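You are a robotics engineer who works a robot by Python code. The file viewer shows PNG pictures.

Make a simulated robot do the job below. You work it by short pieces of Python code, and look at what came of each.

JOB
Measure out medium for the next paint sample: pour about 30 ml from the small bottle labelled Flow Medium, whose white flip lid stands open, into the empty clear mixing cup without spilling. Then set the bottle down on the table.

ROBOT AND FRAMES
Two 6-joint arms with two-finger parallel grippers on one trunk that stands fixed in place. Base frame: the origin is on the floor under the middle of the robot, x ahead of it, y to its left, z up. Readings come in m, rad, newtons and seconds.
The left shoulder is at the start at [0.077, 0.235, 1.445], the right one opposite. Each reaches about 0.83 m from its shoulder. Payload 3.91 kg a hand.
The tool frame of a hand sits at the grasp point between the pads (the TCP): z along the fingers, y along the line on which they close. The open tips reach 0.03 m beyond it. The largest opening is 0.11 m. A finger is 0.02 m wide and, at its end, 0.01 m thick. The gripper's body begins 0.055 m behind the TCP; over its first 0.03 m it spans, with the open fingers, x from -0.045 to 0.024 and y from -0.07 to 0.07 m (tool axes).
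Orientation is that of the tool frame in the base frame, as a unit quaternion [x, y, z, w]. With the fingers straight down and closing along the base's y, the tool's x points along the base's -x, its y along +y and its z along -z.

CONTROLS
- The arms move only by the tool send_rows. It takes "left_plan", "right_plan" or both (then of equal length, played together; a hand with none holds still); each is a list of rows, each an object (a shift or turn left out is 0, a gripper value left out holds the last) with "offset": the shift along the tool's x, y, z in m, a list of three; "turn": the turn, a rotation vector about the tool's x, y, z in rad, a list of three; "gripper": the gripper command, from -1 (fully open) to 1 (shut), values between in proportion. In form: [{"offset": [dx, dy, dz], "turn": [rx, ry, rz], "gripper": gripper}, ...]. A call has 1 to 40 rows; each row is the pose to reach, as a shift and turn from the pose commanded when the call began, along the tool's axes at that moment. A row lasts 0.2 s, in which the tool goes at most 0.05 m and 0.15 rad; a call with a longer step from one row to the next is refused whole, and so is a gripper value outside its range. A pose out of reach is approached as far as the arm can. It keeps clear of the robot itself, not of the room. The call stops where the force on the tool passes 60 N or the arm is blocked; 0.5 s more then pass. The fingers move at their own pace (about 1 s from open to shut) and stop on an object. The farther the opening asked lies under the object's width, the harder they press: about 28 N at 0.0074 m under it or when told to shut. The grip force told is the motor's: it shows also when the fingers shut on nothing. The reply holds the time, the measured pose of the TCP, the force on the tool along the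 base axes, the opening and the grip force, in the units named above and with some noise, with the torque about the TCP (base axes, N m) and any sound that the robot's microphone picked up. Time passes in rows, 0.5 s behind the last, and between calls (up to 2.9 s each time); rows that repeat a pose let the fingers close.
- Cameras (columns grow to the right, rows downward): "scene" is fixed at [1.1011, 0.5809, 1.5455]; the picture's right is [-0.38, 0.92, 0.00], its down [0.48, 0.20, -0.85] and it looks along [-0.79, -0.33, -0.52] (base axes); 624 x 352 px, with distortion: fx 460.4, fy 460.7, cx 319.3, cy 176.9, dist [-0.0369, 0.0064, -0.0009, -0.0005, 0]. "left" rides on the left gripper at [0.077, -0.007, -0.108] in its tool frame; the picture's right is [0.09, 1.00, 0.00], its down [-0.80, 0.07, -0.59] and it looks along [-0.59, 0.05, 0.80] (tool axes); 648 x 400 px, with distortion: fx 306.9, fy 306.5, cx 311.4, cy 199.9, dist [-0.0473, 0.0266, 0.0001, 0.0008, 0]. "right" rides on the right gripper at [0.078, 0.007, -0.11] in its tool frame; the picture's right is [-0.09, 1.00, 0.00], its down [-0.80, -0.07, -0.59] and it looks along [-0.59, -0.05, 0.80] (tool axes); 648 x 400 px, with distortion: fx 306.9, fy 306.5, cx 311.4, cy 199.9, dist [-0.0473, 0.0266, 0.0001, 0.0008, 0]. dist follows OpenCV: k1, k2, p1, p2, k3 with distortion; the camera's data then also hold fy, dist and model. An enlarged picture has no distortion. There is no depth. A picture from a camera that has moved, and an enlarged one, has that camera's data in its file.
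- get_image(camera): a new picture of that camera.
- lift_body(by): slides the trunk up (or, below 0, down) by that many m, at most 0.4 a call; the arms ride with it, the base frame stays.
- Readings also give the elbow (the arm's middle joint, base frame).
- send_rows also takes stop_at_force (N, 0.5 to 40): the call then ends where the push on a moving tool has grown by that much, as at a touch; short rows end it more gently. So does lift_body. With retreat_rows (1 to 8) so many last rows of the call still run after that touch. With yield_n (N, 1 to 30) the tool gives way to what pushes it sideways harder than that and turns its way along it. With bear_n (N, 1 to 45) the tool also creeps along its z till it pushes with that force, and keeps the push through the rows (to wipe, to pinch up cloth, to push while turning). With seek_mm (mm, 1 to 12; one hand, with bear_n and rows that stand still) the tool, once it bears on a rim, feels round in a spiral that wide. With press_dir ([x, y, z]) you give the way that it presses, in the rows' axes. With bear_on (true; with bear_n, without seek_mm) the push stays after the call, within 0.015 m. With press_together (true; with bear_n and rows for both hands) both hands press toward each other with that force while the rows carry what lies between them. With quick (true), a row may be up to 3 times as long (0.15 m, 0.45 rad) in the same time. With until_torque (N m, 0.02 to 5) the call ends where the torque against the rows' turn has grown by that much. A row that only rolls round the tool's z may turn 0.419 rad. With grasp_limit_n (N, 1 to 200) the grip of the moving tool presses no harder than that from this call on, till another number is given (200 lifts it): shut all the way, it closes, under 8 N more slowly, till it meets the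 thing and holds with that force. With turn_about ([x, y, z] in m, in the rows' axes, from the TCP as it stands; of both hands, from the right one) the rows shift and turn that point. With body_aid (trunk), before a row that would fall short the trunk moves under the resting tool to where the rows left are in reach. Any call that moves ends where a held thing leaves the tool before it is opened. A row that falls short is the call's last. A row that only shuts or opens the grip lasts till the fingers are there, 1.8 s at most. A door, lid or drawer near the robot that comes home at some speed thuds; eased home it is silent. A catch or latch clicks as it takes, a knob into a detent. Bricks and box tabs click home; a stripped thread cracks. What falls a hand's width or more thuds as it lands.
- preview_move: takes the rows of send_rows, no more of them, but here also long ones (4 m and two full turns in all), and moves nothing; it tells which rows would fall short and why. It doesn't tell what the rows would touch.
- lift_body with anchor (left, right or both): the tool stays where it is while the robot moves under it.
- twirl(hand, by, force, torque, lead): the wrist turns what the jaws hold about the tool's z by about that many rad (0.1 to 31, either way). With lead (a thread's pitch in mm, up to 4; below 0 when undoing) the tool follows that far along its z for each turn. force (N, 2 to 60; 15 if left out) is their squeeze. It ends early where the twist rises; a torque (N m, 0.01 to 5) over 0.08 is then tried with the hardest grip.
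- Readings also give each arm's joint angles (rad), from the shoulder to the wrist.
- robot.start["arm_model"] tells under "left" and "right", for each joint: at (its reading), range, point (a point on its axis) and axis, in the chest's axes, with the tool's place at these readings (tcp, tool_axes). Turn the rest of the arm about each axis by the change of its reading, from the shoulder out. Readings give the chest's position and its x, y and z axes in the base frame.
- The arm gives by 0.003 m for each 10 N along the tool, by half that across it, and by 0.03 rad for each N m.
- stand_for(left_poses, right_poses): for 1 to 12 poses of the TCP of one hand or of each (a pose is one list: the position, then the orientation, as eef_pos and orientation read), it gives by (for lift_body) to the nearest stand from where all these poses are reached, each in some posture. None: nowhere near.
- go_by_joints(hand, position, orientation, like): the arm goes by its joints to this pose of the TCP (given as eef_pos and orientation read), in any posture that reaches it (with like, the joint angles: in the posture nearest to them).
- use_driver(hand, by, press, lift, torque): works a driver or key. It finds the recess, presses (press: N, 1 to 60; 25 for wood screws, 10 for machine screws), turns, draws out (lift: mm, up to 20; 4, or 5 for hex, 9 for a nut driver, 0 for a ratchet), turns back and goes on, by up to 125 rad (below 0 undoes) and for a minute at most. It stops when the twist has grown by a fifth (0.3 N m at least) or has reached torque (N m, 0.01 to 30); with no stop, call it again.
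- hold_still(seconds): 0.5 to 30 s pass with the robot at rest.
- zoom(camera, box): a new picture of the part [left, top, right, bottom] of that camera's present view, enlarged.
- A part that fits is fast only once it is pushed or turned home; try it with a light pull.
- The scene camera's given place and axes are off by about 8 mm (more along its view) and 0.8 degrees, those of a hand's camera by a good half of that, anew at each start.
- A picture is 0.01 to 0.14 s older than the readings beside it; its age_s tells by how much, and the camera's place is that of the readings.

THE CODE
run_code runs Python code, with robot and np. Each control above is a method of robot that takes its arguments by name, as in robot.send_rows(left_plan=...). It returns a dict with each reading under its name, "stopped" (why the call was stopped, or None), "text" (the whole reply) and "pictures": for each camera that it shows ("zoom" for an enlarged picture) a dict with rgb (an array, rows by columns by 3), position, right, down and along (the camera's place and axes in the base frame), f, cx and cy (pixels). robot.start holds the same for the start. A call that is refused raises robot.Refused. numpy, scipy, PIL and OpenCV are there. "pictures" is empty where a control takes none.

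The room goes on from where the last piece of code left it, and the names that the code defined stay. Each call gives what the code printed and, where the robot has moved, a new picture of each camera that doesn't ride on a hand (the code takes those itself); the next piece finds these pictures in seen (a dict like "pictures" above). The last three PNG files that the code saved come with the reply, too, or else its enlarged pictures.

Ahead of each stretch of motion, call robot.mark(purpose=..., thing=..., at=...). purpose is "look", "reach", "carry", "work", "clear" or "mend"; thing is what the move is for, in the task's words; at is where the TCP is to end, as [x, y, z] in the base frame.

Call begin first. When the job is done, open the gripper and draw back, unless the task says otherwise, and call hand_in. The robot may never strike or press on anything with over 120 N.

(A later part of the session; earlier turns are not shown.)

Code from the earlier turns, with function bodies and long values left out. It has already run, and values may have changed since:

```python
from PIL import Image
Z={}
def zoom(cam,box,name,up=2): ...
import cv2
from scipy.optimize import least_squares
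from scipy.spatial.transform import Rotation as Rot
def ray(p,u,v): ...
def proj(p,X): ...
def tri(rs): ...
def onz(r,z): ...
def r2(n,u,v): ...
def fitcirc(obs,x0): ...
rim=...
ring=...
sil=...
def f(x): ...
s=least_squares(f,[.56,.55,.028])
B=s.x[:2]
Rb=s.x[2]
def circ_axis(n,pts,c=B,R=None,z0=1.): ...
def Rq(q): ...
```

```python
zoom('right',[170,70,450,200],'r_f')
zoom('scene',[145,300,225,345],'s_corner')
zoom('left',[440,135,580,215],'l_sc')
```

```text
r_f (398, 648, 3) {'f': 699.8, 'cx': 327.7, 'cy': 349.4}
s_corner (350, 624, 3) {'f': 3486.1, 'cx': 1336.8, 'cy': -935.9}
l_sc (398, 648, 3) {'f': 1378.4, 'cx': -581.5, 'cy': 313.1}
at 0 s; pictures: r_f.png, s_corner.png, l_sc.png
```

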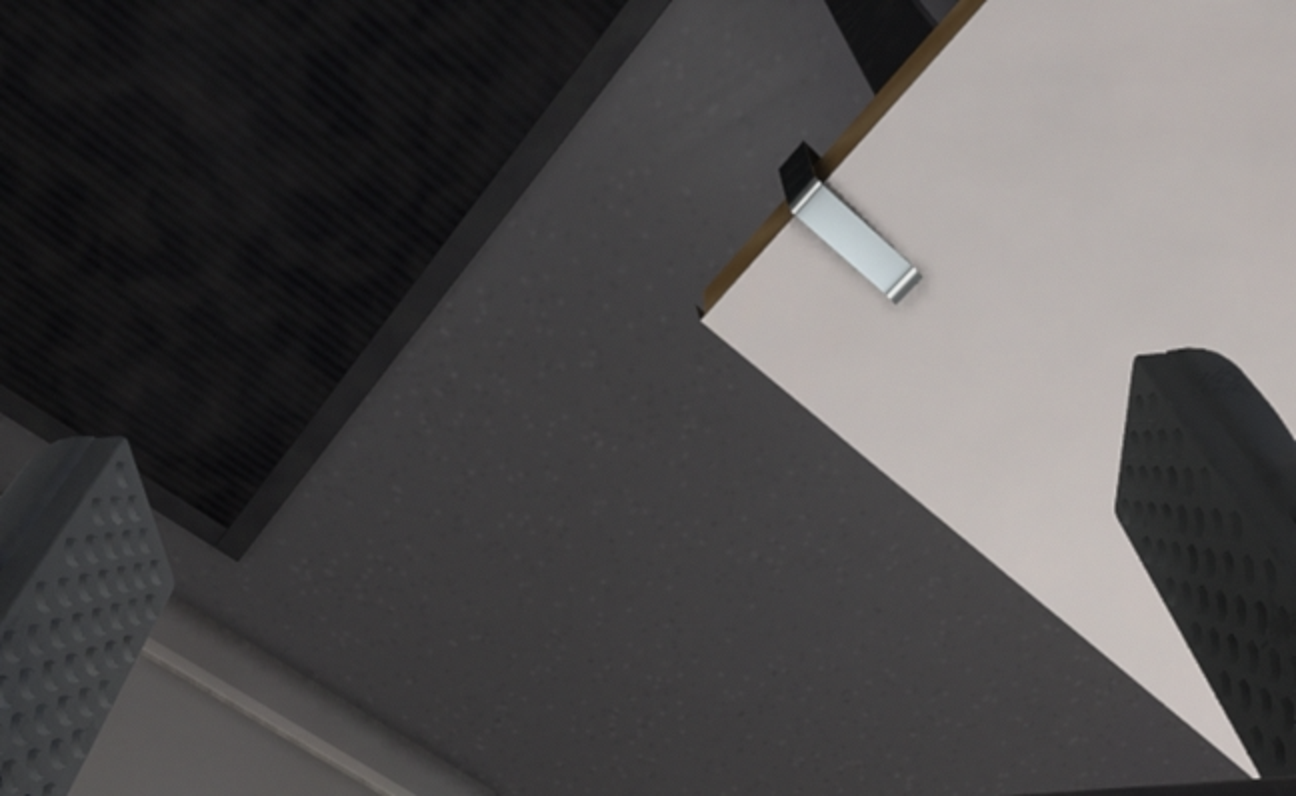

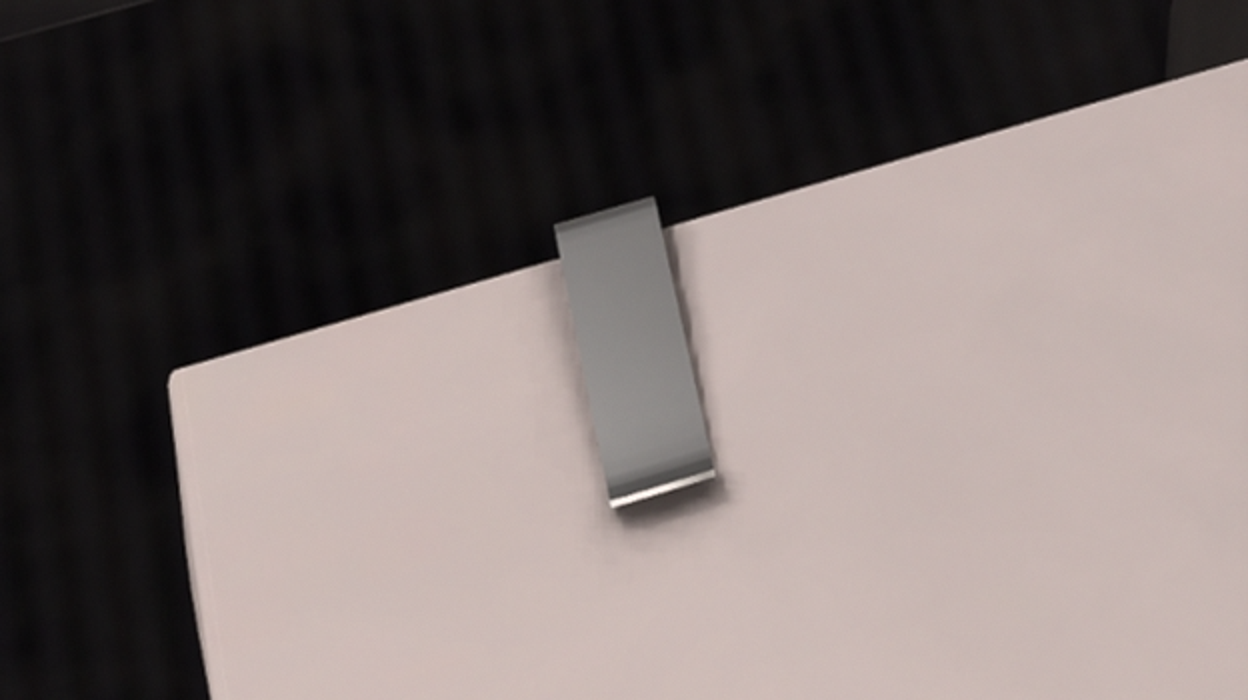

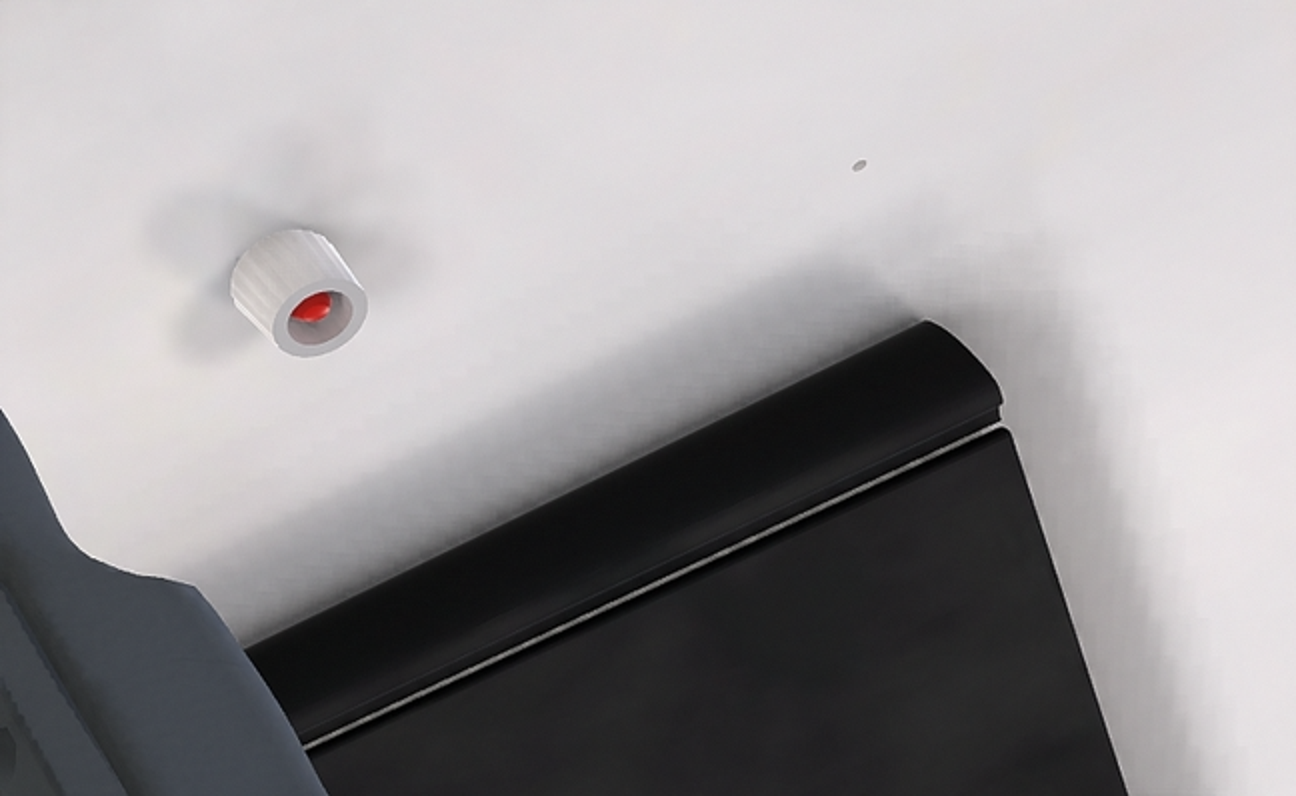

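```python
zoom('scene',[510,295,624,352],'s_sc')
zoom('right',[305,70,395,125],'r_corner')
```

```text
s_sc (350, 624, 3) {'f': 2414.7, 'cx': -1010.0, 'cy': -607.2}
r_corner (398, 648, 3) {'f': 2172.6, 'cx': 48.0, 'cy': 930.0}
at 0 s; pictures: s_sc.png, r_corner.png
```

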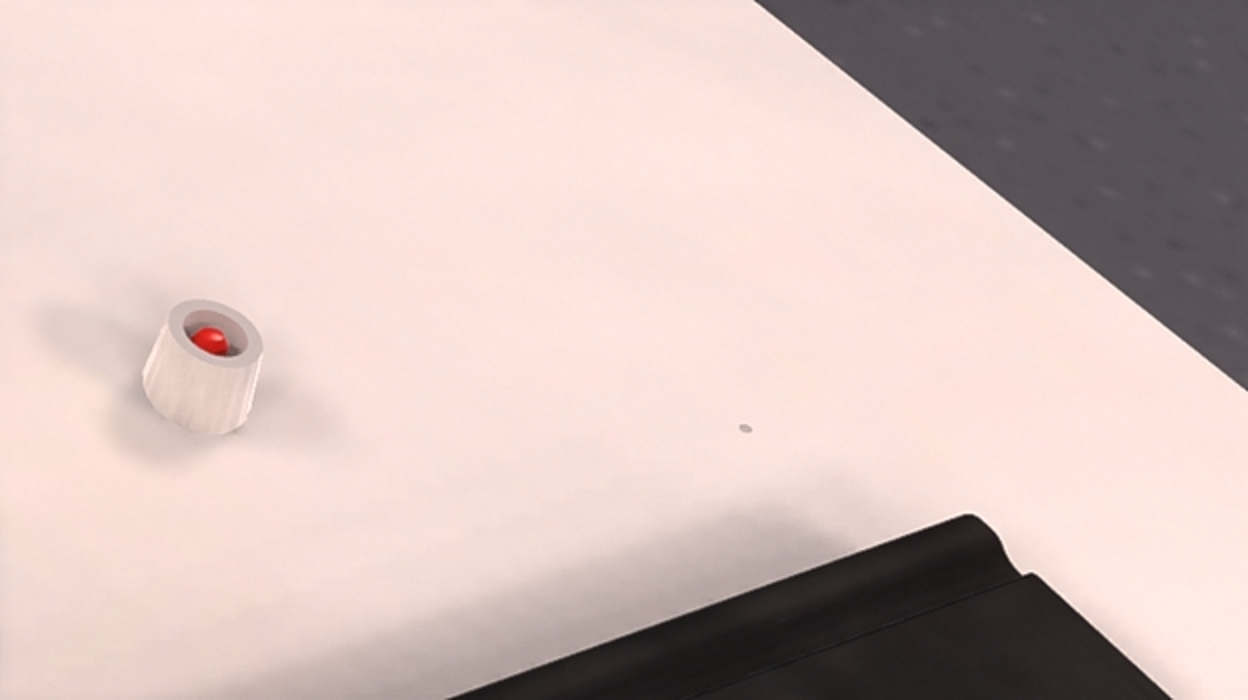

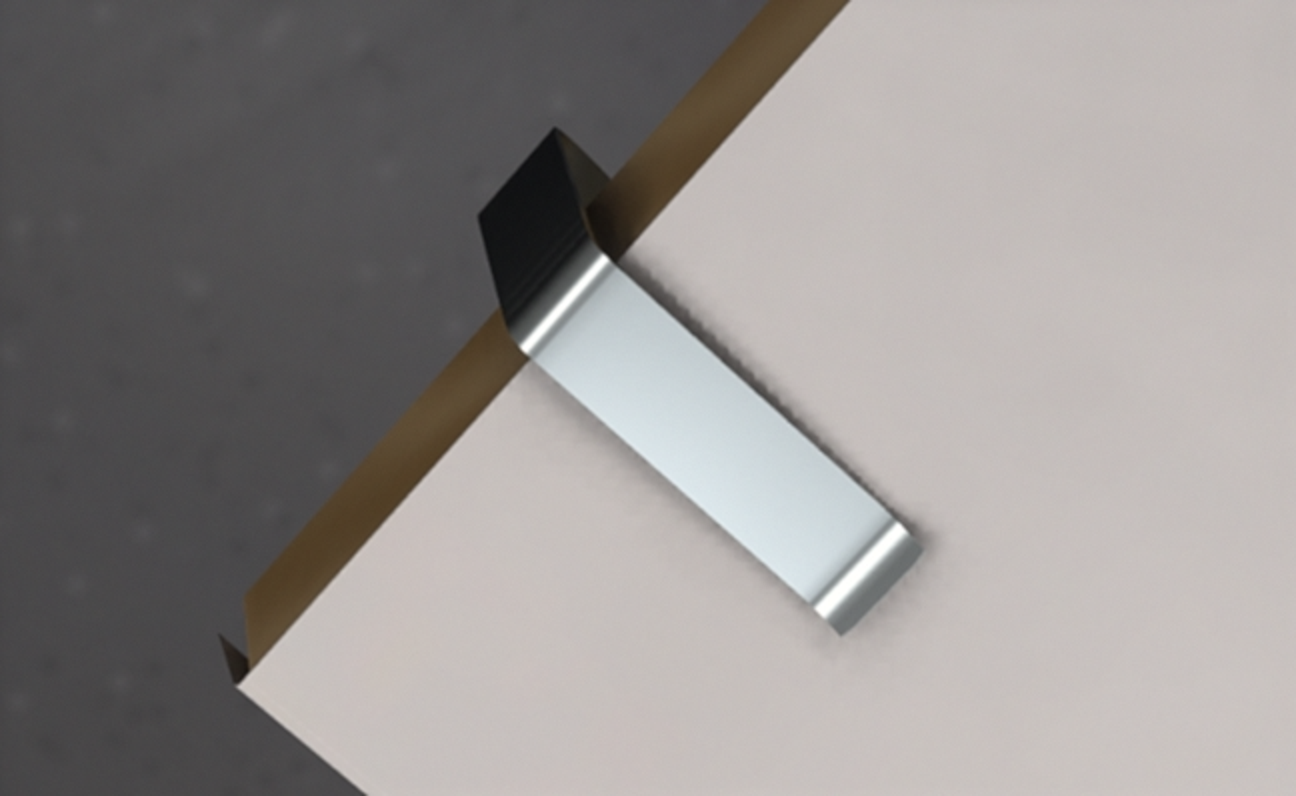

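```python
def corr(p,e):
    A=np.stack([p['right'],p['down'],p['along']],1)
    U,_,Vt=np.linalg.svd(A);A=U@Vt
    A2=A@Rot.from_rotvec(e[3:]).as_matrix()
    q=dict(p);q['position']=p['position']+A@e[:3];q['right'],q['down'],q['along']=A2.T
    return q
class Par:
    def __init__(s): s.i={};s.x=[]
    def add(s,n,v): v=np.atleast_1d(v);s.i[n]=slice(len(s.x),len(s.x)+len(v));s.x+=list(v)
    def get(s,x): return {n:x[i] for n,i in s.i.items()}
pa=Par()
for c in 'slr': pa.add(c,np.zeros(6))
pa.add('zt',.9);pa.add('fing',[.01,.055,.03]);pa.add('hclip',.004)
pts={'speck':(0,[('l_c',1159,687),('s_top',926,488)]),'speck2':(0,[('l_sc',859,165),('s_sc',745,428)]),
 'c1a':(1,[('l_c',25,606),('s_c2',72,606)]),'c1b':(1,[('l_c',87,555),('s_c2',135,588)]),
 'c2a':(1,[('r_corner',841,636),('s_corner',612,509)]),'c2b':(1,[('r_corner',924,548),('s_corner',715,476)]),
 'corner':(0,[('r_corner',235,686),('s_corner',168,373)]),'scap':(2,[('l_sc',320,317),('s_sc',215,333)]),
 'book':(2,[('l_sc',1010,431),('s_sc',1033,573)])}
for k,(t,o) in pts.items(): pa.add(k,tri([r2(*a) for a in o])[0])
fing=[('s_lf','left',-1,-1,190,461),('s_lf','left',1,-1,224,406),('s_lf','left',-1,1,947,596),
('s_rf','right',-1,-1,314,497),('s_rf','right',1,-1,416,436),('s_rf','right',-1,1,1002,651),
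('l_f','left',1,-1,183,237),('l_f','left',-1,-1,201,381),('l_f','left',1,1,1137,319),('l_f','left',-1,1,1091,453),
('r_f','right',1,-1,125,437),('r_f','right',-1,-1,175,585),('r_f','right',1,1,1135,355),('r_f','right',-1,1,1115,512)]
pa.add('cup',[.366,.507]);pa.add('rim',[.97,.0345]);pa.add('ring',[.903,.027]);pa.add('B',[.565,.567]);pa.add('Rb',.029)
pa.add('lt',.974);pa.add('lb',.912);pa.add('capb',[1.016,.015]);pa.add('capt',[1.032,.0148]);pa.add('capi',[1.032,.011]);pa.add('liq',[.975,.028]);pa.add('sh',[.99,.027]);pa.add('bz',.9)
circs=[('cup','rim',n,v) for n,v in rim.items()]+[('cup','ring',n,v) for n,v in ring.items()]+[
('B','lt','s_b',[(435,355),(480,412),(560,456),(640,469),(710,453),(745,425)]),
('B','lt','l_b',[(475,475),(540,403),(620,368),(700,361),(780,378),(835,410)]),
('B','lb','s_b',[(400,590),(440,650),(520,695),(640,694),(680,674)]),
('B','lb','l_b',[(520,132),(610,112),(700,124),(760,160)]),
('B','bz','l_b',[(450,155),(520,97),(615,75),(700,92),(755,137)]),
('B','capt','s_top',[(303,255),(360,178),(470,154),(600,180),(690,255),(720,335),(650,428),(550,446),(420,415),(330,340)]),
('B','capi','s_top',[(352,265),(395,200),(480,182),(580,203),(645,260),(668,330),(630,388),(550,407),(450,385),(380,335)]),
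('B','capb','s_top',[(273,450),(320,530),(420,594),(530,611),(630,587),(680,540)]),
('B','capb','l_b',[(602,730),(640,677),(720,651),(790,667),(825,705)]),
('B','liq','s_b2',[(285,255),(370,190),(520,166),(760,250),(850,340),(885,420),(275,420),(350,515),(500,600),(600,620)]),
('B','sh','s_b2',[(292,220),(305,300),(400,420),(510,472),(640,488),(780,465),(870,410),(895,340)])]
sils=dict(sil)
def resid(x):
    g=pa.get(x);res=[];cache={}
    def cam(n):
        if n not in cache: cache[n]=corr(Z[n],g[n[0]])
        return cache[n]
    def rp(n,X,u,v,s=1): 
        p=cam(n);return list((proj(p,X)[0]-[(u-.5)/2,(v-.5)/2])/p['f']*np.linalg.norm(X-p['position'])/(0.0004*s))
    for c,k in zip('slr',(1,.6,.6)): res+=list(g[c]/(k*np.array([.005,.005,.009,.008,.008,.008])))
    res+=list((g['fing']-[.01,.055,.03])/[.001,.001,.002])
    for k,(t,o) in pts.items():
        for a in o: res+=rp(a[0],g[k],a[1],a[2],2 if k in('book','corner') else 1)
        if t==0: res.append((g[k][2]-g['zt'][0])/.0003)
        if t==1: res.append((g[k][2]-g['zt'][0]-g['hclip'][0])/.0003)
    for n,h,sx,sy,u,v in fing:
        X=np.array(robot.start[h+'_eef_pos'])+Rq(robot.start[h+'_orientation'])@(g['fing']*[sx,sy,1])
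        res+=rp(n,X,u,v,3 if n[0]=='s' else 1)
    for c,k,n,v in circs:
        R=g[k][1] if len(g[k])>1 else g['Rb'][0]
        for u_,v_ in v:
            res.append((np.hypot(*(onz(ray(cam(n),(u_-.5)/2,(v_-.5)/2),g[k][0])[:2]-g[c]))-R)/.0006)
    for n,v in sils.items():
        for u_,v_ in v:
            o,d=ray(cam(n),(u_-.5)/2,(v_-.5)/2); d2=d[:2]/np.linalg.norm(d[:2]); w=g['B']-o[:2]
            res.append((abs(d2[0]*w[1]-d2[1]*w[0])-g['Rb'][0])/.0005)
    return np.array(res)
s=least_squares(resid,np.array(pa.x),x_scale=.01)
G=pa.get(s.x);sd=pa.get(np.sqrt(np.diag(np.linalg.inv(s.jac.T@s.jac))))
print(np.sqrt(np.mean(s.fun**2)),np.abs(s.fun).max())
for k in G: print(k,G[k],sd[k])
def cr(n,u,v): return ray(corr(Z[n],G[n[0]]),(u-.5)/2,(v-.5)/2)
zt=G['zt'][0]
print('hinge',onz(cr('s_top',715,380),G['capt'][0]))
for z in (1.04,1.045,1.05,1.055): print('tab',onz(cr('s_top',1095,255),z))
print('table',[onz(cr('scene',*q),zt) for q in((311,648),(995,450),(1247,655))])
print('book',[onz(cr('left',*q),zt+.02) for q in((1097,355),(775,505),(1182,622))])
```

```text
0.5119256952200463 2.568820682310222
s [0.0007 0.0071 0.0027 0.0105 0.0007 0.0042] [0.0019 0.0023 0.0015 0.0025 0.0021 0.0012]
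l [-0.0018 -0.0051 -0.0109  0.0011  0.0032 -0.0049] [0.0004 0.001  0.0015 0.0029 0.002  0.0021]
r [ 0.0026  0.0077 -0.0011  0.003   0.001  -0.0019] [0.0006 0.001  0.0016 0.0026 0.0033 0.0026]
zt [0.8971] [0.0019]
fing [0.0097 0.0557 0.031 ] [0.0002 0.0003 0.0016]
hclip [0.0029] [0.0006]
speck [0.4068 0.599  0.8971] [0.0009 0.0006 0.0019]
speck2 [0.4235 0.7939 0.8971] [0.0011 0.001  0.0019]
c1a [0.4091 0.436  0.9   ] [0.0008 0.0005 0.0019]
c1b [0.401  0.4442 0.8999] [0.0008 0.0005 0.0019]
c2a [0.6882 0.1555 0.9001] [0.0008 0.0009 0.0019]
c2b [0.6798 0.1637 0.9001] [0.0008 0.0009 0.0019]
corner [0.6895 0.0933 0.8971] [0.0009 0.0011 0.0019]
scap [0.4507 0.7098 0.9122] [0.001  0.0008 0.0019]
book [0.4583 0.8267 0.9165] [0.0013 0.0011 0.002 ]
cup [0.3585 0.5065] [0.0007 0.0004]
rim [0.9664 0.0353] [0.0018 0.0001]
ring [0.8985 0.0278] [0.0019 0.0001]
B [0.5434 0.5645] [0.0008 0.0006]
Rb [0.0291] [0.0001]
lt [0.9715] [0.0018]
lb [0.9102] [0.0019]
capb [1.0138 0.0151] [0.0018 0.0004]
capt [1.0306 0.0151] [0.0017 0.0002]
capi [1.031  0.0116] [0.0017 0.0002]
liq [0.9731 0.0283] [0.0018 0.0002]
sh [0.9886 0.0273] [0.0018 0.0004]
bz [0.9013] [0.002]
hinge [0.5464 0.5799 1.0306]
tab [0.5333 0.6038 1.04  ]
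tab [0.539  0.6036 1.045 ]
tab [0.5447 0.6033 1.05  ]
tab [0.5504 0.6031 1.055 ]
table [array([0.6892, 0.0932, 0.8971]), array([0.1502, 0.6367, 0.8971]), array([0.3856, 0.8697, 0.8971])]
book [array([0.456 , 0.8237, 0.9171]), array([0.6322, 0.6234, 0.9171]), array([0.7674, 1.1016, 0.9171])]
at 0 s; pictures: none, as the robot has not moved
```

```python
AM=robot.start['arm_model']['left']
CH=np.array(robot.start['chest position']);CA=np.array(robot.start['chest axes']).T
def fk(q,dz=0,full=False):
    R=np.eye(3);t=np.zeros(3);js=[]
    for i in range(7):
        a=np.array(AM['axis'][i]);p=np.array(AM['point'][i])
        js.append(CH+[0,0,dz]+CA@(R@p+t))
        if np.linalg.norm(a)<.1: continue
        Ri=Rot.from_rotvec(a/np.linalg.norm(a)*(q[i]-AM['at'][i])).as_matrix()
        t=R@(p-Ri@p)+t;R=R@Ri
    p=CH+[0,0,dz]+CA@(R@np.array(AM['tcp'])+t);Rt=CA@R@np.array(AM['tool_axes']).T
    return (p,Rt,js) if full else (p,Rt)
q0=np.array(robot.start['left_joint angles']);print(fk(q0))
idx=[0,1,3,4,5,6];lo=np.array(AM['range'])[idx,0];hi=np.array(AM['range'])[idx,1]
def ik(p,R,q,dz=0):
    def f(x):
        qq=np.zeros(7);qq[idx]=x;pp,RR=fk(qq,dz)
        return np.r_[pp-p,.2*Rot.from_matrix(RR@R.T).as_rotvec()]
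    s=least_squares(f,np.clip(q[idx],lo+1e-3,hi-1e-3),bounds=(lo,hi));qq=np.zeros(7);qq[idx]=s.x
    return qq,np.linalg.norm(s.fun)
def Rg(az,pitch,up=True):
    a,p=np.radians([az,pitch]);z=np.array([np.cos(a)*np.cos(p),np.sin(a)*np.cos(p),-np.sin(p)])
    y=np.array([-np.sin(a),np.cos(a),0])*(-1 if up else 1);return np.stack([np.cross(y,z),y,z],1)
# pour model
H=.133
def prof(h): return np.interp(h,[0,.088,.0915,.117,H],[.0281,.0281,.0268,.0118,.0118])
hs=np.arange(.002,H,.0005)+.00025
def vol(th):
    t=np.radians(th);r=prof(hs);x0=prof(H)-(H-hs)/np.tan(t);c=np.clip(x0/r,-1,1)
    return np.sum(r*r*(np.arccos(c)-c*np.sqrt(1-c*c)))*.0005*1e6
print('V0',np.pi*.0281**2*(.076-.002)*1e6,[(t,round(vol(t))) for t in range(55,92,3)])
Bp=np.r_[G['B'],.955];C=G['cup']
rng=np.random.default_rng(0)
for dz in(0,-.15):
 for az,pt in((0,25),(15,25),(-10,20)):
  for up in(True,False):
    sol=[]
    for k in range(8):
        q=q0.copy();q[0]=0.3;q[1]=.6;q[3]=1.;q[4:]=rng.uniform(-2,2,3)
        q,e=ik(Bp,Rg(az,pt,up),q,dz)
        if e<1e-4 and not any(np.abs(q-s_).max()<.05 for s_ in sol): sol.append(q)
    print(dz,az,pt,up,[np.round(s_,2) for s_ in sol])
```

```text
(array([0.3351, 0.4602, 1.1806]), array([[-1.    ,  0.0013,  0.0022],
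       [ 0.0013,  1.    ,  0.0024],
       [-0.0022,  0.0024, -1.    ]]))
V0 183.5668401648767 [(55, 246), (58, 241), (61, 235), (64, 228), (67, 219), (70, 207), (73, 191), (76, 169), (79, 146), (82, 121), (85, 97), (88, 73), (91, 51)]
0 0 25 True [array([ 0.13,  0.65,  0.  ,  0.85, -0.92,  0.39, -1.67]), array([ 0.13,  0.65,  0.  ,  0.85,  2.22, -0.39,  1.47])]
0 0 25 False [array([ 0.13,  0.65,  0.  ,  0.85, -0.92,  0.39,  1.47]), array([ 0.13,  0.65,  0.  ,  0.85,  2.22, -0.39, -1.67])]
0 15 25 True [array([ 0.09,  0.59,  0.  ,  1.01, -1.9 ,  0.07, -0.61]), array([ 0.09,  0.59,  0.  ,  1.01,  1.24, -0.07,  2.52])]
0 15 25 False [array([ 0.09,  0.59,  0.  ,  1.01,  1.24, -0.07, -0.62]), array([ 0.09,  0.59,  0.  ,  1.01, -1.9 ,  0.07,  2.53])]
0 -10 20 True [array([ 0.24,  0.67,  0.  ,  0.57, -0.69,  0.72, -2.01]), array([ 0.24,  0.67,  0.  ,  0.57,  2.45, -0.72,  1.13])]
0 -10 20 False [array([ 0.24,  0.67,  0.  ,  0.57, -0.69,  0.72,  1.13]), array([ 0.24,  0.67,  0.  ,  0.57,  2.45, -0.72, -2.01])]
-0.15 0 25 True [array([-0.04,  0.92,  0.  ,  1.43, -1.87,  0.34, -0.38]), array([-0.04,  0.92,  0.  ,  1.43,  1.28, -0.34,  2.76])]
-0.15 0 25 False [array([-0.04,  0.92,  0.  ,  1.43,  1.28, -0.34, -0.38]), array([-0.04,  0.92,  0.  ,  1.43, -1.87,  0.34,  2.76])]
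-0.15 15 25 True [array([-0.04,  0.85,  0.  ,  1.55, -2.8 ,  0.45,  0.57]), array([-0.04,  0.85,  0.  ,  1.55,  0.34, -0.45, -2.57])]
-0.15 15 25 False [array([-0.04,  0.85,  0.  ,  1.55,  0.34, -0.45,  0.57]), array([-0.04,  0.85,  0.  ,  1.55, -2.8 ,  0.45, -2.57])]
-0.15 -10 20 True [array([-0.01,  0.93,  0.  ,  1.29, -1.07,  0.43, -1.23]), array([-0.01,  0.92,  0.  ,  1.29,  2.07, -0.43,  1.91])]
-0.15 -10 20 False [array([-0.01,  0.93,  0.  ,  1.29,  2.07, -0.43, -1.23]), array([-0.01,  0.93,  0.  ,  1.29, -1.07,  0.43,  1.91])]
at 0 s; pictures: none, as the robot has not moved
```

```python
from scipy.spatial.transform import Slerp
def Rz(a): return Rot.from_rotvec([0,0,np.radians(a)]).as_matrix()
def dirv(a): return np.array([np.cos(np.radians(a)),np.sin(np.radians(a)),0])
ZTOP=1.031
def pourpose(Pg,RG,down_az,pour_az,th,lip):
    lip0=np.r_[G['B'],ZTOP]+.015*dirv(down_az)
    Rw=Rot.from_rotvec(np.cross([0,0,1],dirv(pour_az))*np.radians(th)).as_matrix()@Rz(pour_az-down_az)
    return lip+Rw@(Pg-lip0),Rw@RG
def test(az,pt,down,paz,dz,qs,verbose=False):
    RG=Rg(az,pt);Pg=Bp.copy()
    poses=[(Pg-RG[:,2]*d,RG) for d in(.09,.045,0)]
    lip0=np.r_[G['B'],ZTOP]+.015*dirv(down)
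    lip1=np.r_[C,1.035]-.03*dirv(paz);lip2=np.r_[C,.992]-.01*dirv(paz)
    for s in np.linspace(0,1,7): poses.append(pourpose(Pg,RG,down,down+(paz-down)*s,45*s*s,(lip0+[0,0,.04])*(1-s)+lip1*s))
    for s in np.linspace(0,1,5)[1:]: poses.append(pourpose(Pg,RG,down,paz,45+30*s,lip1*(1-s)+lip2*s))
    poses.append(pourpose(Pg,RG,down,paz,90,lip2))
    q=np.array(qs);Q=[];E=[]
    for p,R in poses:
        q,e=ik(p,R,q,dz);Q.append(q);E.append(e)
    Q=np.array(Q)
    if verbose: print(np.round(np.c_[Q,[p for p,R in poses]],3))
    print(az,pt,down,paz,dz,'err %.4f'%max(E),'q4 %.2f..%.2f q5 %.2f..%.2f q6 %.2f..%.2f q0 %.2f'%(Q[:,4].min(),Q[:,4].max(),Q[:,5].min(),Q[:,5].max(),Q[:,6].min(),Q[:,6].max(),Q[:,0].min()))
qs=[0.13,0.65,0,0.85,2.,-0.39,1.47]
for dz in (0,-.1,-.2):
  for az,pt in((0,25),(-10,25),(-10,32),(-20,30)):
    for down,paz in((az-90,-90),(az-70,-90),(az-70,-110),(az-90,-120)):
        test(az,pt,down,paz,dz,qs)
```

```text
0 25 -90 -90 0 err 0.0193 q4 1.00..2.86 q5 -0.39..0.60 q6 0.55..2.11 q0 -0.45
0 25 -70 -90 0 err 0.0000 q4 1.63..2.53 q5 -0.39..0.33 q6 0.40..1.85 q0 -0.47
0 25 -70 -110 0 err 0.0227 q4 1.93..2.86 q5 -0.66..-0.18 q6 -0.58..1.85 q0 -0.38
0 25 -90 -120 0 err 0.0496 q4 1.93..2.86 q5 -0.95..-0.26 q6 -0.63..1.85 q0 -0.23
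-10 25 -100 -90 0 err 0.0174 q4 1.00..2.86 q5 -0.65..0.60 q6 0.54..2.11 q0 -0.45
-10 25 -80 -90 0 err 0.0000 q4 1.63..2.53 q5 -0.65..0.33 q6 0.40..1.57 q0 -0.47
-10 25 -80 -110 0 err 0.0227 q4 2.13..2.86 q5 -0.74..-0.18 q6 -0.58..1.57 q0 -0.38
-10 25 -100 -120 0 err 0.0496 q4 2.13..2.86 q5 -0.95..-0.53 q6 -0.63..1.57 q0 -0.23
-10 32 -100 -90 0 err 0.0000 q4 1.23..2.62 q5 -0.60..0.62 q6 0.77..2.10 q0 -0.45
-10 32 -80 -90 0 err 0.0203 q4 -0.76..2.00 q5 -0.60..-0.12 q6 1.63..3.00 q0 -0.46
-10 32 -80 -110 0 err 0.0036 q4 0.90..2.86 q5 -0.67..0.20 q6 -0.40..1.89 q0 -0.40
-10 32 -100 -120 0 err 0.0652 q4 1.81..2.86 q5 -0.64..-0.48 q6 -0.56..1.89 q0 -0.29
-20 30 -110 -90 0 err 0.0000 q4 0.71..2.20 q5 -0.87..0.61 q6 1.16..2.67 q0 -0.45
-20 30 -90 -90 0 err 0.0214 q4 -0.74..2.20 q5 -0.87..-0.09 q6 1.32..3.00 q0 -0.46
-20 30 -90 -110 0 err 0.0302 q4 2.02..2.86 q5 -0.87..-0.05 q6 -0.57..1.57 q0 -0.39
-20 30 -110 -120 0 err 0.0611 q4 2.02..2.86 q5 -0.87..-0.55 q6 -0.58..1.57 q0 -0.27
0 25 -90 -90 -0.1 err 0.0130 q4 0.81..2.23 q5 -0.33..0.59 q6 0.91..3.00 q0 -0.63
0 25 -70 -90 -0.1 err 0.0000 q4 1.32..2.52 q5 -0.33..0.54 q6 0.19..2.74 q0 -0.67
0 25 -70 -110 -0.1 err 0.0123 q4 1.32..2.86 q5 -0.50..0.20 q6 -0.09..2.74 q0 -0.58
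0 25 -90 -120 -0.1 err 0.0732 q4 1.32..2.86 q5 -0.53..-0.16 q6 -0.36..2.74 q0 -0.40
-10 25 -100 -90 -0.1 err 0.0031 q4 0.79..2.29 q5 -0.49..0.59 q6 0.91..3.00 q0 -0.63
-10 25 -80 -90 -0.1 err 0.0000 q4 1.79..2.52 q5 -0.49..0.54 q6 0.19..2.11 q0 -0.67
-10 25 -80 -110 -0.1 err 0.0123 q4 1.43..2.86 q5 -0.59..0.20 q6 -0.09..2.11 q0 -0.58
-10 25 -100 -120 -0.1 err 0.0732 q4 1.85..2.86 q5 -0.53..-0.36 q6 -0.36..2.11 q0 -0.40
-10 32 -100 -90 -0.1 err 0.0342 q4 0.71..2.45 q5 -0.56..0.67 q6 0.68..3.00 q0 -0.62
-10 32 -80 -90 -0.1 err 0.0316 q4 -0.56..1.89 q5 -0.74..-0.13 q6 2.21..3.00 q0 -0.63
-10 32 -80 -110 -0.1 err 0.0000 q4 1.59..2.69 q5 -0.59..0.29 q6 0.20..2.39 q0 -0.57
-10 32 -100 -120 -0.1 err 0.0805 q4 1.59..2.86 q5 -0.56..-0.16 q6 -0.29..2.39 q0 -0.46
-20 30 -110 -90 -0.1 err 0.0000 q4 0.87..2.66 q5 -0.74..0.64 q6 0.74..2.94 q0 -0.62
-20 30 -90 -90 -0.1 err 0.0000 q4 1.53..2.85 q5 -0.74..0.64 q6 0.07..2.14 q0 -0.67
-20 30 -90 -110 -0.1 err 0.0022 q4 1.88..2.86 q5 -0.74..0.26 q6 0.04..1.98 q0 -0.57
-20 30 -110 -120 -0.1 err 0.0790 q4 1.90..2.86 q5 -0.74..-0.27 q6 -0.31..1.98 q0 -0.44
0 25 -90 -90 -0.2 err 0.0360 q4 1.17..2.86 q5 -0.37..0.85 q6 0.79..3.00 q0 -0.98
0 25 -70 -90 -0.2 err 0.0360 q4 1.17..2.86 q5 -0.37..1.00 q6 0.81..3.00 q0 -1.15
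0 25 -70 -110 -0.2 err 0.0432 q4 1.17..2.86 q5 -0.43..0.83 q6 0.50..3.00 q0 -1.09
0 25 -90 -120 -0.2 err 0.1018 q4 1.17..2.86 q5 -0.40..0.11 q6 -0.06..3.00 q0 -0.49
-10 25 -100 -90 -0.2 err 0.0000 q4 1.53..2.82 q5 -0.44..0.85 q6 0.79..2.78 q0 -0.98
-10 25 -80 -90 -0.2 err 0.0232 q4 1.68..2.86 q5 -0.44..1.00 q6 0.81..2.58 q0 -1.15
-10 25 -80 -110 -0.2 err 0.0432 q4 1.64..2.86 q5 -0.44..0.83 q6 0.50..2.52 q0 -1.09
-10 25 -100 -120 -0.2 err 0.1018 q4 1.72..2.86 q5 -0.44..-0.06 q6 -0.06..2.52 q0 -0.46
-10 32 -100 -90 -0.2 err 0.0148 q4 1.33..2.72 q5 -0.57..0.92 q6 0.59..3.00 q0 -1.05
-10 32 -80 -90 -0.2 err 0.0295 q4 1.54..2.60 q5 -0.57..1.21 q6 0.93..2.73 q0 -1.15
-10 32 -80 -110 -0.2 err 0.0362 q4 1.54..2.86 q5 -0.57..0.73 q6 0.68..2.71 q0 -1.07
-10 32 -100 -120 -0.2 err 0.0507 q4 1.33..2.86 q5 -0.57..0.59 q6 0.62..2.71 q0 -0.72
-20 30 -110 -90 -0.2 err 0.0000 q4 1.41..2.52 q5 -0.69..0.90 q6 0.64..2.88 q0 -1.02
-20 30 -90 -90 -0.2 err 0.0281 q4 1.77..2.86 q5 -0.69..1.18 q6 0.94..2.48 q0 -1.15
-20 30 -90 -110 -0.2 err 0.0378 q4 1.69..2.86 q5 -0.69..0.74 q6 0.66..2.26 q0 -1.08
-20 30 -110 -120 -0.2 err 0.0598 q4 1.22..2.86 q5 -0.69..0.59 q6 0.47..2.26 q0 -0.69
at 0 s; pictures: none, as the robot has not moved
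```

```python
import time
AX=np.array(AM['axis']);AX[idx]/=np.linalg.norm(AX[idx],axis=1)[:,None];PT=np.array(AM['point']);AT=np.array(AM['at']);TA=np.array(AM['tool_axes']).T;TCP0=np.array(AM['tcp'])
KS=[np.array([[0,-a[2],a[1]],[a[2],0,-a[0]],[-a[1],a[0],0]]) for a in AX];I3=np.eye(3)
def fkj(q,dz=0):
    R=I3;t=np.zeros(3);ps=[];as_=[]
    for i in idx:
        ps.append(R@PT[i]+t);as_.append(R@AX[i]);d=q[i]-AT[i]
        Ri=I3+np.sin(d)*KS[i]+(1-np.cos(d))*KS[i]@KS[i]
        t=R@(PT[i]-Ri@PT[i])+t;R=R@Ri
    p=R@TCP0+t;ps=np.array(ps);as_=np.array(as_)
    J=np.r_[CA@np.cross(as_,p-ps).T,CA@as_.T]
    return CH+[0,0,dz]+CA@p,CA@R@TA,J
def ikf(p,R,q,dz=0):
    q=np.array(q,float)
    for it in range(30):
        pp,RR,J=fkj(q,dz);E=R@RR.T
        e=np.r_[p-pp,.5*np.array([E[2,1]-E[1,2],E[0,2]-E[2,0],E[1,0]-E[0,1]])]
        if np.abs(e).max()<3e-4: break
        d=np.linalg.solve(J.T@J+1e-6*np.eye(6),J.T@e);q[idx]+=d*min(1,.4/np.abs(d).max())
    return q,np.abs(e).max()
def poseseq(az,pt,down,paz):
    RG=Rg(az,pt);Pg=Bp.copy()
    poses=[(Pg-RG[:,2]*d,RG) for d in(.09,0)]
    lip0=np.r_[G['B'],ZTOP]+.015*dirv(down)
    lip1=np.r_[C,1.035]-.03*dirv(paz);lip2=np.r_[C,.992]-.01*dirv(paz)
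    for s in np.linspace(0,1,5): poses.append(pourpose(Pg,RG,down,down+(paz-down)*s,45*s*s,(lip0+[0,0,.04])*(1-s)+lip1*s))
    for s in (.5,1): poses.append(pourpose(Pg,RG,down,paz,45+30*s,lip1*(1-s)+lip2*s))
    poses.append(pourpose(Pg,RG,down,paz,90,lip2));return poses
out=[];t0=time.time()
for az in(-10,-20,-30,-40):
 for pt in(20,30):
  for rel in(-90,-75,-60):
   for paz in(-110,-125,-140,-155):
    poses=poseseq(az,pt,az+rel,paz)
    for dz in(0,-.1,-.18):
        q=np.array([0.13,0.7,0,0.9,2.1,-0.6,1.47]);Q=[];E=0
        for p,R in poses:
            q,e=ikf(p,R,q,dz);Q.append(q);E=max(E,e)
            if e>1e-3:break
        if E>1e-3: continue
        Q=np.array(Q);m=np.minimum(Q[:,idx]-lo,hi-Q[:,idx]).min(0)
        out.append((min(m.min(),(-Q[:,5]).min()),az,pt,az+rel,paz,dz,(-Q[:,5]).min(),*m))
out.sort(reverse=True);print(time.time()-t0)
np.set_printoptions(linewidth=200)
print(np.round(out[:25],2));print(np.round([o for o in out if o[5]==0][:12],2))
```

```text
1.3802547454833984
[[   0.45  -20.     30.    -80.   -140.      0.      0.58    0.91    1.12    0.45    0.45    0.72    1.44]
 [   0.45  -10.     30.    -70.   -140.      0.      0.5     0.91    1.1     0.64    0.45    0.77    1.2 ]
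 [   0.41  -30.     30.    -90.   -155.     -0.1     0.74    0.88    1.28    0.76    0.41    0.52    1.24]
 [   0.41  -20.     30.    -80.   -155.     -0.1     0.65    0.88    1.28    0.86    0.41    0.56    1.02]
 [   0.41  -40.     30.   -100.   -155.     -0.1     0.74    0.88    1.27    0.58    0.41    0.46    1.43]
 [   0.38  -10.     30.    -70.   -155.     -0.1     0.38    0.88    1.27    0.9     0.41    0.6     0.68]
 [   0.37  -30.     20.    -90.   -140.     -0.1     0.66    0.82    1.25    0.7     0.37    0.54    1.48]
 [   0.34  -10.     30.    -70.   -155.      0.      0.5     1.03    1.1     0.34    0.55    0.56    1.2 ]
 [   0.34  -20.     30.    -95.   -155.      0.      0.78    1.13    1.12    0.44    0.34    0.62    1.44]
 [   0.34  -10.     30.    -85.   -155.      0.      0.5     1.03    1.1     0.51    0.34    0.62    1.2 ]
 [   0.31  -30.     20.   -105.   -155.     -0.1     0.96    1.05    1.25    0.67    0.31    0.47    1.48]
 [   0.31  -20.     20.    -80.   -140.     -0.1     0.66    0.82    1.24    0.8     0.31    0.59    1.35]
 [   0.31  -20.     20.    -80.   -155.     -0.1     0.69    0.98    1.24    0.58    0.31    0.34    1.35]
 [   0.31  -20.     20.    -95.   -155.     -0.1     0.69    0.99    1.24    0.72    0.31    0.47    1.35]
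 [   0.3   -40.     20.   -100.   -140.     -0.1     0.66    0.82    1.24    0.3     0.37    0.46    1.61]
 [   0.3   -40.     20.   -115.   -155.     -0.1     1.19    1.05    1.24    0.3     0.31    0.42    1.61]
 [   0.3   -30.     20.    -90.   -155.     -0.1     0.96    0.98    1.25    0.49    0.4     0.3     1.48]
 [   0.3   -10.     20.    -70.   -125.      0.      0.5     0.85    1.07    0.53    0.3     0.77    1.65]
 [   0.28  -10.     20.    -70.   -140.     -0.1     0.39    0.82    1.23    0.84    0.28    0.62    1.14]
 [   0.28  -10.     20.    -70.   -155.     -0.1     0.39    0.89    1.23    0.63    0.28    0.34    1.14]
 [   0.28  -10.     20.    -85.   -155.     -0.1     0.39    0.89    1.23    0.77    0.28    0.47    1.14]
 [   0.28  -40.     20.   -100.   -155.     -0.18    0.9     0.86    1.22    0.73    0.28    0.29    1.39]
 [   0.27  -10.     20.    -85.   -140.      0.      0.6     1.05    1.07    0.36    0.27    0.59    1.65]
 [   0.27  -10.     30.    -70.   -140.     -0.1     0.38    0.74    1.27    0.99    0.27    0.84    0.68]
 [   0.27  -30.     30.    -90.   -140.     -0.1     0.4     0.74    1.28    0.83    0.27    0.73    1.24]]
[[   0.45  -20.     30.    -80.   -140.      0.      0.58    0.91    1.12    0.45    0.45    0.72    1.44]
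 [   0.45  -10.     30.    -70.   -140.      0.      0.5     0.91    1.1     0.64    0.45    0.77    1.2 ]
 [   0.34  -10.     30.    -70.   -155.      0.      0.5     1.03    1.1     0.34    0.55    0.56    1.2 ]
 [   0.34  -20.     30.    -95.   -155.      0.      0.78    1.13    1.12    0.44    0.34    0.62    1.44]
 [   0.34  -10.     30.    -85.   -155.      0.      0.5     1.03    1.1     0.51    0.34    0.62    1.2 ]
 [   0.3   -10.     20.    -70.   -125.      0.      0.5     0.85    1.07    0.53    0.3     0.77    1.65]
 [   0.27  -10.     20.    -85.   -140.      0.      0.6     1.05    1.07    0.36    0.27    0.59    1.65]
 [   0.26  -10.     30.    -70.   -125.      0.      0.26    0.8     1.1     0.71    0.35    0.99    1.2 ]
 [   0.26  -20.     30.    -80.   -125.      0.      0.26    0.8     1.12    0.45    0.35    0.92    1.44]
 [   0.23  -10.     30.   -100.   -155.      0.      0.5     1.03    1.1     0.33    0.23    0.49    1.2 ]
 [   0.23  -20.     30.   -110.   -155.      0.      0.78    1.14    1.12    0.33    0.23    0.49    1.44]
 [   0.17  -10.     20.    -70.   -110.      0.      0.17    0.74    1.07    0.53    0.3     1.04    1.65]]
at 0 s; pictures: none, as the robot has not moved
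```

```python
Pc=np.array(robot.start['left_eef_pos']);Rc=Rq(robot.start['left_orientation'])
def mkrows(poses,grip=None):
    rows=[]
    for i,(p,R) in enumerate(poses):
        r={'offset':(Rc.T@(p-Pc)).tolist(),'turn':Rot.from_matrix(Rc.T@R).as_rotvec().tolist()}
        if grip is not None: r['gripper']=float(grip[i] if np.ndim(grip) else grip)
        rows.append(r)
    return rows
def steps(poses):
    L=[(Pc,Rc)]+list(poses)
    return max(np.linalg.norm(a[0]-b[0]) for a,b in zip(L,L[1:])),max(Rot.from_matrix(a[1].T@b[1]).magnitude() for a,b in zip(L,L[1:]))
def show(r):
    print({k:v for k,v in r.items() if k.startswith('left') or k in('t','stopped','chest position') or 'sound' in k})
def go(poses,grip=None,**kw):
    global Pc,Rc,last
    r=robot.send_rows(left_plan=mkrows(poses,grip),**kw);last=r
    pm=np.array(r['left_eef_pos']);Rm=Rq(r['left_orientation'])
    if r['stopped']: Pc,Rc=pm,Rm;print(r['text'])
    else: Pc,Rc=poses[-1]
    show(r);print('err',pm-poses[-1][0],Rot.from_matrix(Rm@poses[-1][1].T).as_rotvec());return r
def ease(n): s=np.arange(1,n+1)/n;return s*s*(3-2*s)
AZ,PTCH=-17,28
RG=Rg(AZ,PTCH);Bp=np.r_[G['B'],.953];Ppre=Bp-.095*RG[:,2]
qpre,e=ikf(Ppre,RG,[0.13,0.7,0,0.9,2.1,-0.6,1.47]);print(qpre,e,Ppre)
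p0,R0=fk(q0);poses=[]
for s in ease(26):
    p,R=fk(q0+(qpre-q0)*s)
    poses.append((Pc+(Ppre-Pc)*s,Rot.from_matrix(R).as_matrix()))
poses[-1]=(Ppre,RG)
q=q0
for s,(p,R) in zip(ease(26),poses):
    q,e=ikf(p,R,q);print(np.round(q,2),p,fk(q0+(qpre-q0)*s)[0],R[:,2])
print(steps(poses))
for paz in(-130,-135,-140):
  for down in(-80,-85):
    test(AZ,PTCH,down,paz,0,qpre)
print(robot.preview_move(left_plan=mkrows(poses+[(Bp,RG)]))['text'])
```

```text
[-0.0588  0.8595  0.      0.9804  2.2787 -0.7105  1.4769] 4.777198386694686e-06 [0.4631 0.5891 0.9976]
[-0.17  1.43  0.    2.1   1.37 -1.49  0.49] [0.3395 0.4636 1.1798] [0.3359 0.4601 1.1799] [ 0.0033 -0.0043 -1.    ]
[-0.18  1.43  0.    2.08  1.39 -1.47  0.5 ] [0.3411 0.4652 1.1775] [0.3381 0.4599 1.178 ] [ 0.0066 -0.0235 -0.9997]
[-0.19  1.44  0.    2.05  1.41 -1.44  0.51] [0.3436 0.4677 1.1739] [0.3417 0.4596 1.175 ] [ 0.0128 -0.0541 -0.9985]
[-0.2   1.43  0.    2.02  1.45 -1.4   0.53] [0.3469 0.4711 1.1689] [0.3466 0.4593 1.1712] [ 0.0227 -0.0946 -0.9953]
[-0.21  1.43  0.    1.97  1.49 -1.35  0.54] [0.351  0.4753 1.1629] [0.3527 0.4592 1.1665] [ 0.0374 -0.1433 -0.989 ]
[-0.22  1.41  0.    1.92  1.54 -1.31  0.56] [0.3558 0.4801 1.1559] [0.3601 0.4593 1.1614] [ 0.058  -0.1981 -0.9785]
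[-0.23  1.39  0.    1.85  1.59 -1.27  0.58] [0.3612 0.4856 1.1479] [0.3686 0.4599 1.1558] [ 0.0854 -0.2568 -0.9627]
[-0.23  1.37  0.    1.79  1.65 -1.23  0.6 ] [0.367  0.4915 1.1393] [0.378  0.4611 1.15  ] [ 0.1201 -0.3165 -0.9409]
[-0.23  1.33  0.    1.72  1.7  -1.2   0.63] [0.3733 0.4979 1.13  ] [0.3882 0.4634 1.1439] [ 0.1624 -0.3744 -0.9129]
[-0.22  1.29  0.    1.64  1.76 -1.17  0.66] [0.38   0.5047 1.1202] [0.399  0.4668 1.1375] [ 0.212  -0.4276 -0.8788]
[-0.22  1.25  0.    1.57  1.82 -1.15  0.7 ] [0.3869 0.5117 1.11  ] [0.41   0.4715 1.1307] [ 0.2678 -0.4731 -0.8393]
[-0.21  1.21  0.    1.5   1.88 -1.12  0.74] [0.3939 0.5188 1.0996] [0.4209 0.4777 1.1235] [ 0.3287 -0.5088 -0.7957]
[-0.19  1.17  0.    1.42  1.94 -1.1   0.79] [0.4011 0.5261 1.0891] [0.4314 0.4853 1.1157] [ 0.3926 -0.5329 -0.7496]
[-0.18  1.13  0.    1.35  1.99 -1.07  0.84] [0.4082 0.5333 1.0786] [0.441  0.4943 1.1071] [ 0.4577 -0.5444 -0.703 ]
[-0.17  1.09  0.    1.29  2.05 -1.04  0.9 ] [0.4153 0.5405 1.0682] [0.4494 0.5044 1.0976] [ 0.5216 -0.5433 -0.6578]
[-0.15  1.05  0.    1.23  2.09 -1.01  0.96] [0.4222 0.5475 1.058 ] [0.4565 0.5153 1.0874] [ 0.5824 -0.5306 -0.6158]
[-0.14  1.02  0.    1.18  2.14 -0.97  1.03] [0.4288 0.5542 1.0482] [0.4619 0.5265 1.0763] [ 0.6382 -0.5079 -0.5785]
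[-0.12  0.98  0.    1.13  2.18 -0.93  1.1 ] [0.4351 0.5606 1.0389] [0.4657 0.5378 1.0646] [ 0.6877 -0.4774 -0.547 ]
[-0.11  0.96  0.    1.09  2.21 -0.89  1.16] [0.441  0.5666 1.0303] [0.468  0.5486 1.0527] [ 0.73   -0.4417 -0.5216]
[-0.1   0.93  0.    1.06  2.23 -0.85  1.23] [0.4464 0.572  1.0223] [0.4688 0.5586 1.0408] [ 0.7647 -0.4037 -0.5023]
[-0.09  0.91  0.    1.04  2.25 -0.82  1.3 ] [0.4511 0.5769 1.0153] [0.4685 0.5675 1.0294] [ 0.7921 -0.3659 -0.4885]
[-0.08  0.89  0.    1.02  2.26 -0.78  1.35] [0.4552 0.581  1.0093] [0.4674 0.575  1.0191] [ 0.8127 -0.331  -0.4795]
[-0.07  0.88  0.    1.    2.27 -0.75  1.4 ] [0.4586 0.5844 1.0043] [0.466  0.581  1.0103] [ 0.8274 -0.3011 -0.474 ]
[-0.06  0.87  0.    0.99  2.28 -0.73  1.44] [0.4611 0.5869 1.0007] [0.4646 0.5854 1.0035] [ 0.8371 -0.278  -0.4711]
[-0.06  0.86  0.    0.98  2.28 -0.72  1.47] [0.4626 0.5885 0.9984] [0.4635 0.5881 0.9991] [ 0.8426 -0.2633 -0.4698]
[-0.06  0.86  0.    0.98  2.28 -0.71  1.48] [0.4631 0.5891 0.9976] [0.4631 0.589  0.9976] [ 0.8444 -0.2581 -0.4695]
(np.float64(0.014653168060273248), 0.16866580142170834)
-17 28 -80 -130 0 err 0.0000 q4 2.03..2.57 q5 -1.14..-0.46 q6 -0.48..1.55 q0 -0.29
-17 28 -85 -130 0 err 0.0000 q4 2.07..2.73 q5 -1.08..-0.54 q6 -0.60..1.55 q0 -0.28
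-17 28 -80 -135 0 err 0.0000 q4 1.99..2.52 q5 -1.22..-0.57 q6 -0.47..1.55 q0 -0.26
-17 28 -85 -135 0 err 0.0000 q4 2.06..2.65 q5 -1.16..-0.65 q6 -0.57..1.55 q0 -0.24
-17 28 -80 -140 0 err 0.0000 q4 1.95..2.47 q5 -1.29..-0.68 q6 -0.47..1.55 q0 -0.21
-17 28 -85 -140 0 err 0.0000 q4 2.02..2.58 q5 -1.24..-0.71 q6 -0.55..1.55 q0 -0.19
every row is in reach
at 0 s; pictures: scene
```

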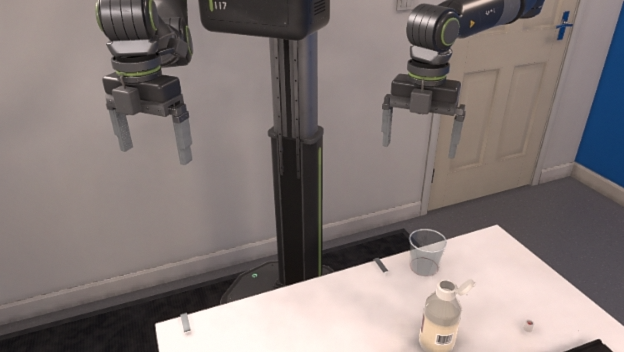

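```python
def trap(n,k=4):
    v=np.minimum(np.minimum(np.arange(1,n+1),np.arange(n,0,-1))/k,1);return np.cumsum(v)/v.sum()
def box(x,y,z): return [[a,b,c] for a in np.linspace(*x,4) for b in np.linspace(*y,8) for c in np.linspace(*z,6)]
HP=np.array(box((-.01,.01),(.055,.07),(-.055,.03))+box((-.01,.01),(-.07,-.055),(-.055,.03))+box((-.045,.03),(-.07,.07),(-.11,-.055))+box((-.05,.05),(-.05,.05),(-.24,-.11))+box((.03,.095),(-.03,.02),(-.13,-.09)))
def dcyl(X,c,R,ztop):
    return np.hypot(np.maximum(np.hypot(*(X[:,:2]-c).T)-R,0),np.maximum(X[:,2]-ztop,0)).min()
poses=[]
for s in trap(24):
    p,R=fk(q0+(qpre-q0)*s)
    poses.append((Pc+(Ppre-Pc)*s+[0,0,.015*np.sin(np.pi*s)],Rot.from_matrix(R).as_matrix()))
poses[-1]=(Ppre,RG)
dc=min(dcyl(p+HP@R.T,C,.036,.967) for p,R in poses);db=min(dcyl(p+HP@R.T,G['B'],.03,1.05) for p,R in poses)
print(steps(poses),dc,db)
assert dc>.012 and db>.02 and steps(poses)[1]<.149
robot.mark(purpose='reach',thing='Flow Medium bottle',at=Bp.tolist())
r=go(poses,grip=-1)
def pic(cam,name):
    p=robot.get_image(camera=cam)['pictures'][cam];Z[name]=p
    Image.fromarray(p['rgb']).resize((p['rgb'].shape[1]*2,p['rgb'].shape[0]*2),Image.BICUBIC).save(name+'.png');return p
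def cp(n): return corr(Z[n],G[n[0]])
def circ(c,z,R,n=40): a=np.linspace(0,2*np.pi,n,endpoint=False);return np.c_[c[0]+R*np.cos(a),c[1]+R*np.sin(a),np.full(n,z)]
def overlay(n,sets,out=None):
    im=cv2.resize(Z[n]['rgb'][:,:,::-1],None,fx=2,fy=2,interpolation=cv2.INTER_CUBIC)
    for X,col in sets:
        for q in proj(cp(n),X)*2+.5:
            if np.abs(q).max()<5000: cv2.circle(im,tuple(int(round(a)) for a in q),1,col,-1)
    cv2.imwrite((out or n)+'.png',im)
pic('left','l_pre')
bs=[(circ(G['B'],z,R),(0,0,255)) for z,R in((G['lt'][0],.0291),(G['lb'][0],.0291),G['capt'],G['capb'])]
overlay('l_pre',bs,'l_pre_o')
```

```text
(np.float64(0.01373996914381923), 0.14157805872743695) 0.01717839088404238 0.016246596588093652
Traceback (most recent call last):
  File "code15", line 14, in <module>
    assert dc>.012 and db>.02 and steps(poses)[1]<.149
           ^^^^^^^^^^^^^^^^^^^^^^^^^^^^^^^^^^^^^^^^^^^
AssertionError
at 0 s; pictures: none, as the robot has not moved
```

```python
db=min(min(dcyl(p+HP@R.T,G['B'],.03,.995),dcyl(p+HP@R.T,G['B'],.018,1.033),dcyl(p+HP@R.T,G['B']+[.003,.028],.017,1.056)) for p,R in poses);print(db)
assert db>.018
robot.mark(purpose='reach',thing='Flow Medium bottle',at=Bp.tolist())
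r=go(poses,grip=-1)
def pic(cam,name):
    p=robot.get_image(camera=cam)['pictures'][cam];Z[name]=p
    Image.fromarray(p['rgb']).resize((p['rgb'].shape[1]*2,p['rgb'].shape[0]*2),Image.BICUBIC).save(name+'.png');return p
def cp(n): return corr(Z[n],G[n[0]])
def circ(c,z,R,n=40): a=np.linspace(0,2*np.pi,n,endpoint=False);return np.c_[c[0]+R*np.cos(a),c[1]+R*np.sin(a),np.full(n,z)]
def overlay(n,sets,out=None):
    im=cv2.resize(Z[n]['rgb'][:,:,::-1],None,fx=2,fy=2,interpolation=cv2.INTER_CUBIC)
    for X,col in sets:
        for q in proj(cp(n),X)*2+.5:
            if np.abs(q).max()<5000: cv2.circle(im,tuple(int(round(a)) for a in q),1,col,-1)
    cv2.imwrite((out or n)+'.png',im)
pic('left','l_pre')
bs=[(circ(G['B'],z,R),(0,0,255)) for z,R in((G['lt'][0],.0291),(G['lb'][0],.0291),G['capt'],G['capb'])]
overlay('l_pre',bs,'l_pre_o')
```

```text
0.019540454086465917
{'stopped': None, 't': 5.3, 'left_eef_pos': [0.4635, 0.5899, 0.9973], 'left_orientation': [0.848, -0.127, 0.509, 0.076], 'left_force': [0.2, -0.6, -0.3], 'left_moment': [0.01, -0.01, -0.05], 'left_grip_width': 0.1097, 'left_gripper_force': 0.0, 'left_joint angles': [-0.077, 0.862, 0.0, 1.007, 2.281, -0.695, 1.482], 'left_elbow': [0.0776, 0.4996, 1.2172], "left joints allow a turn about the tool's z of": [4.363, -1.396], 'chest position': [0.0045, 0.0035, 1.4478]}
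err [ 0.0004  0.0008 -0.0003] [ 0.0007  0.0008 -0.0004]
at 5 s; pictures: scene, l_pre.png, l_pre_o.png
```

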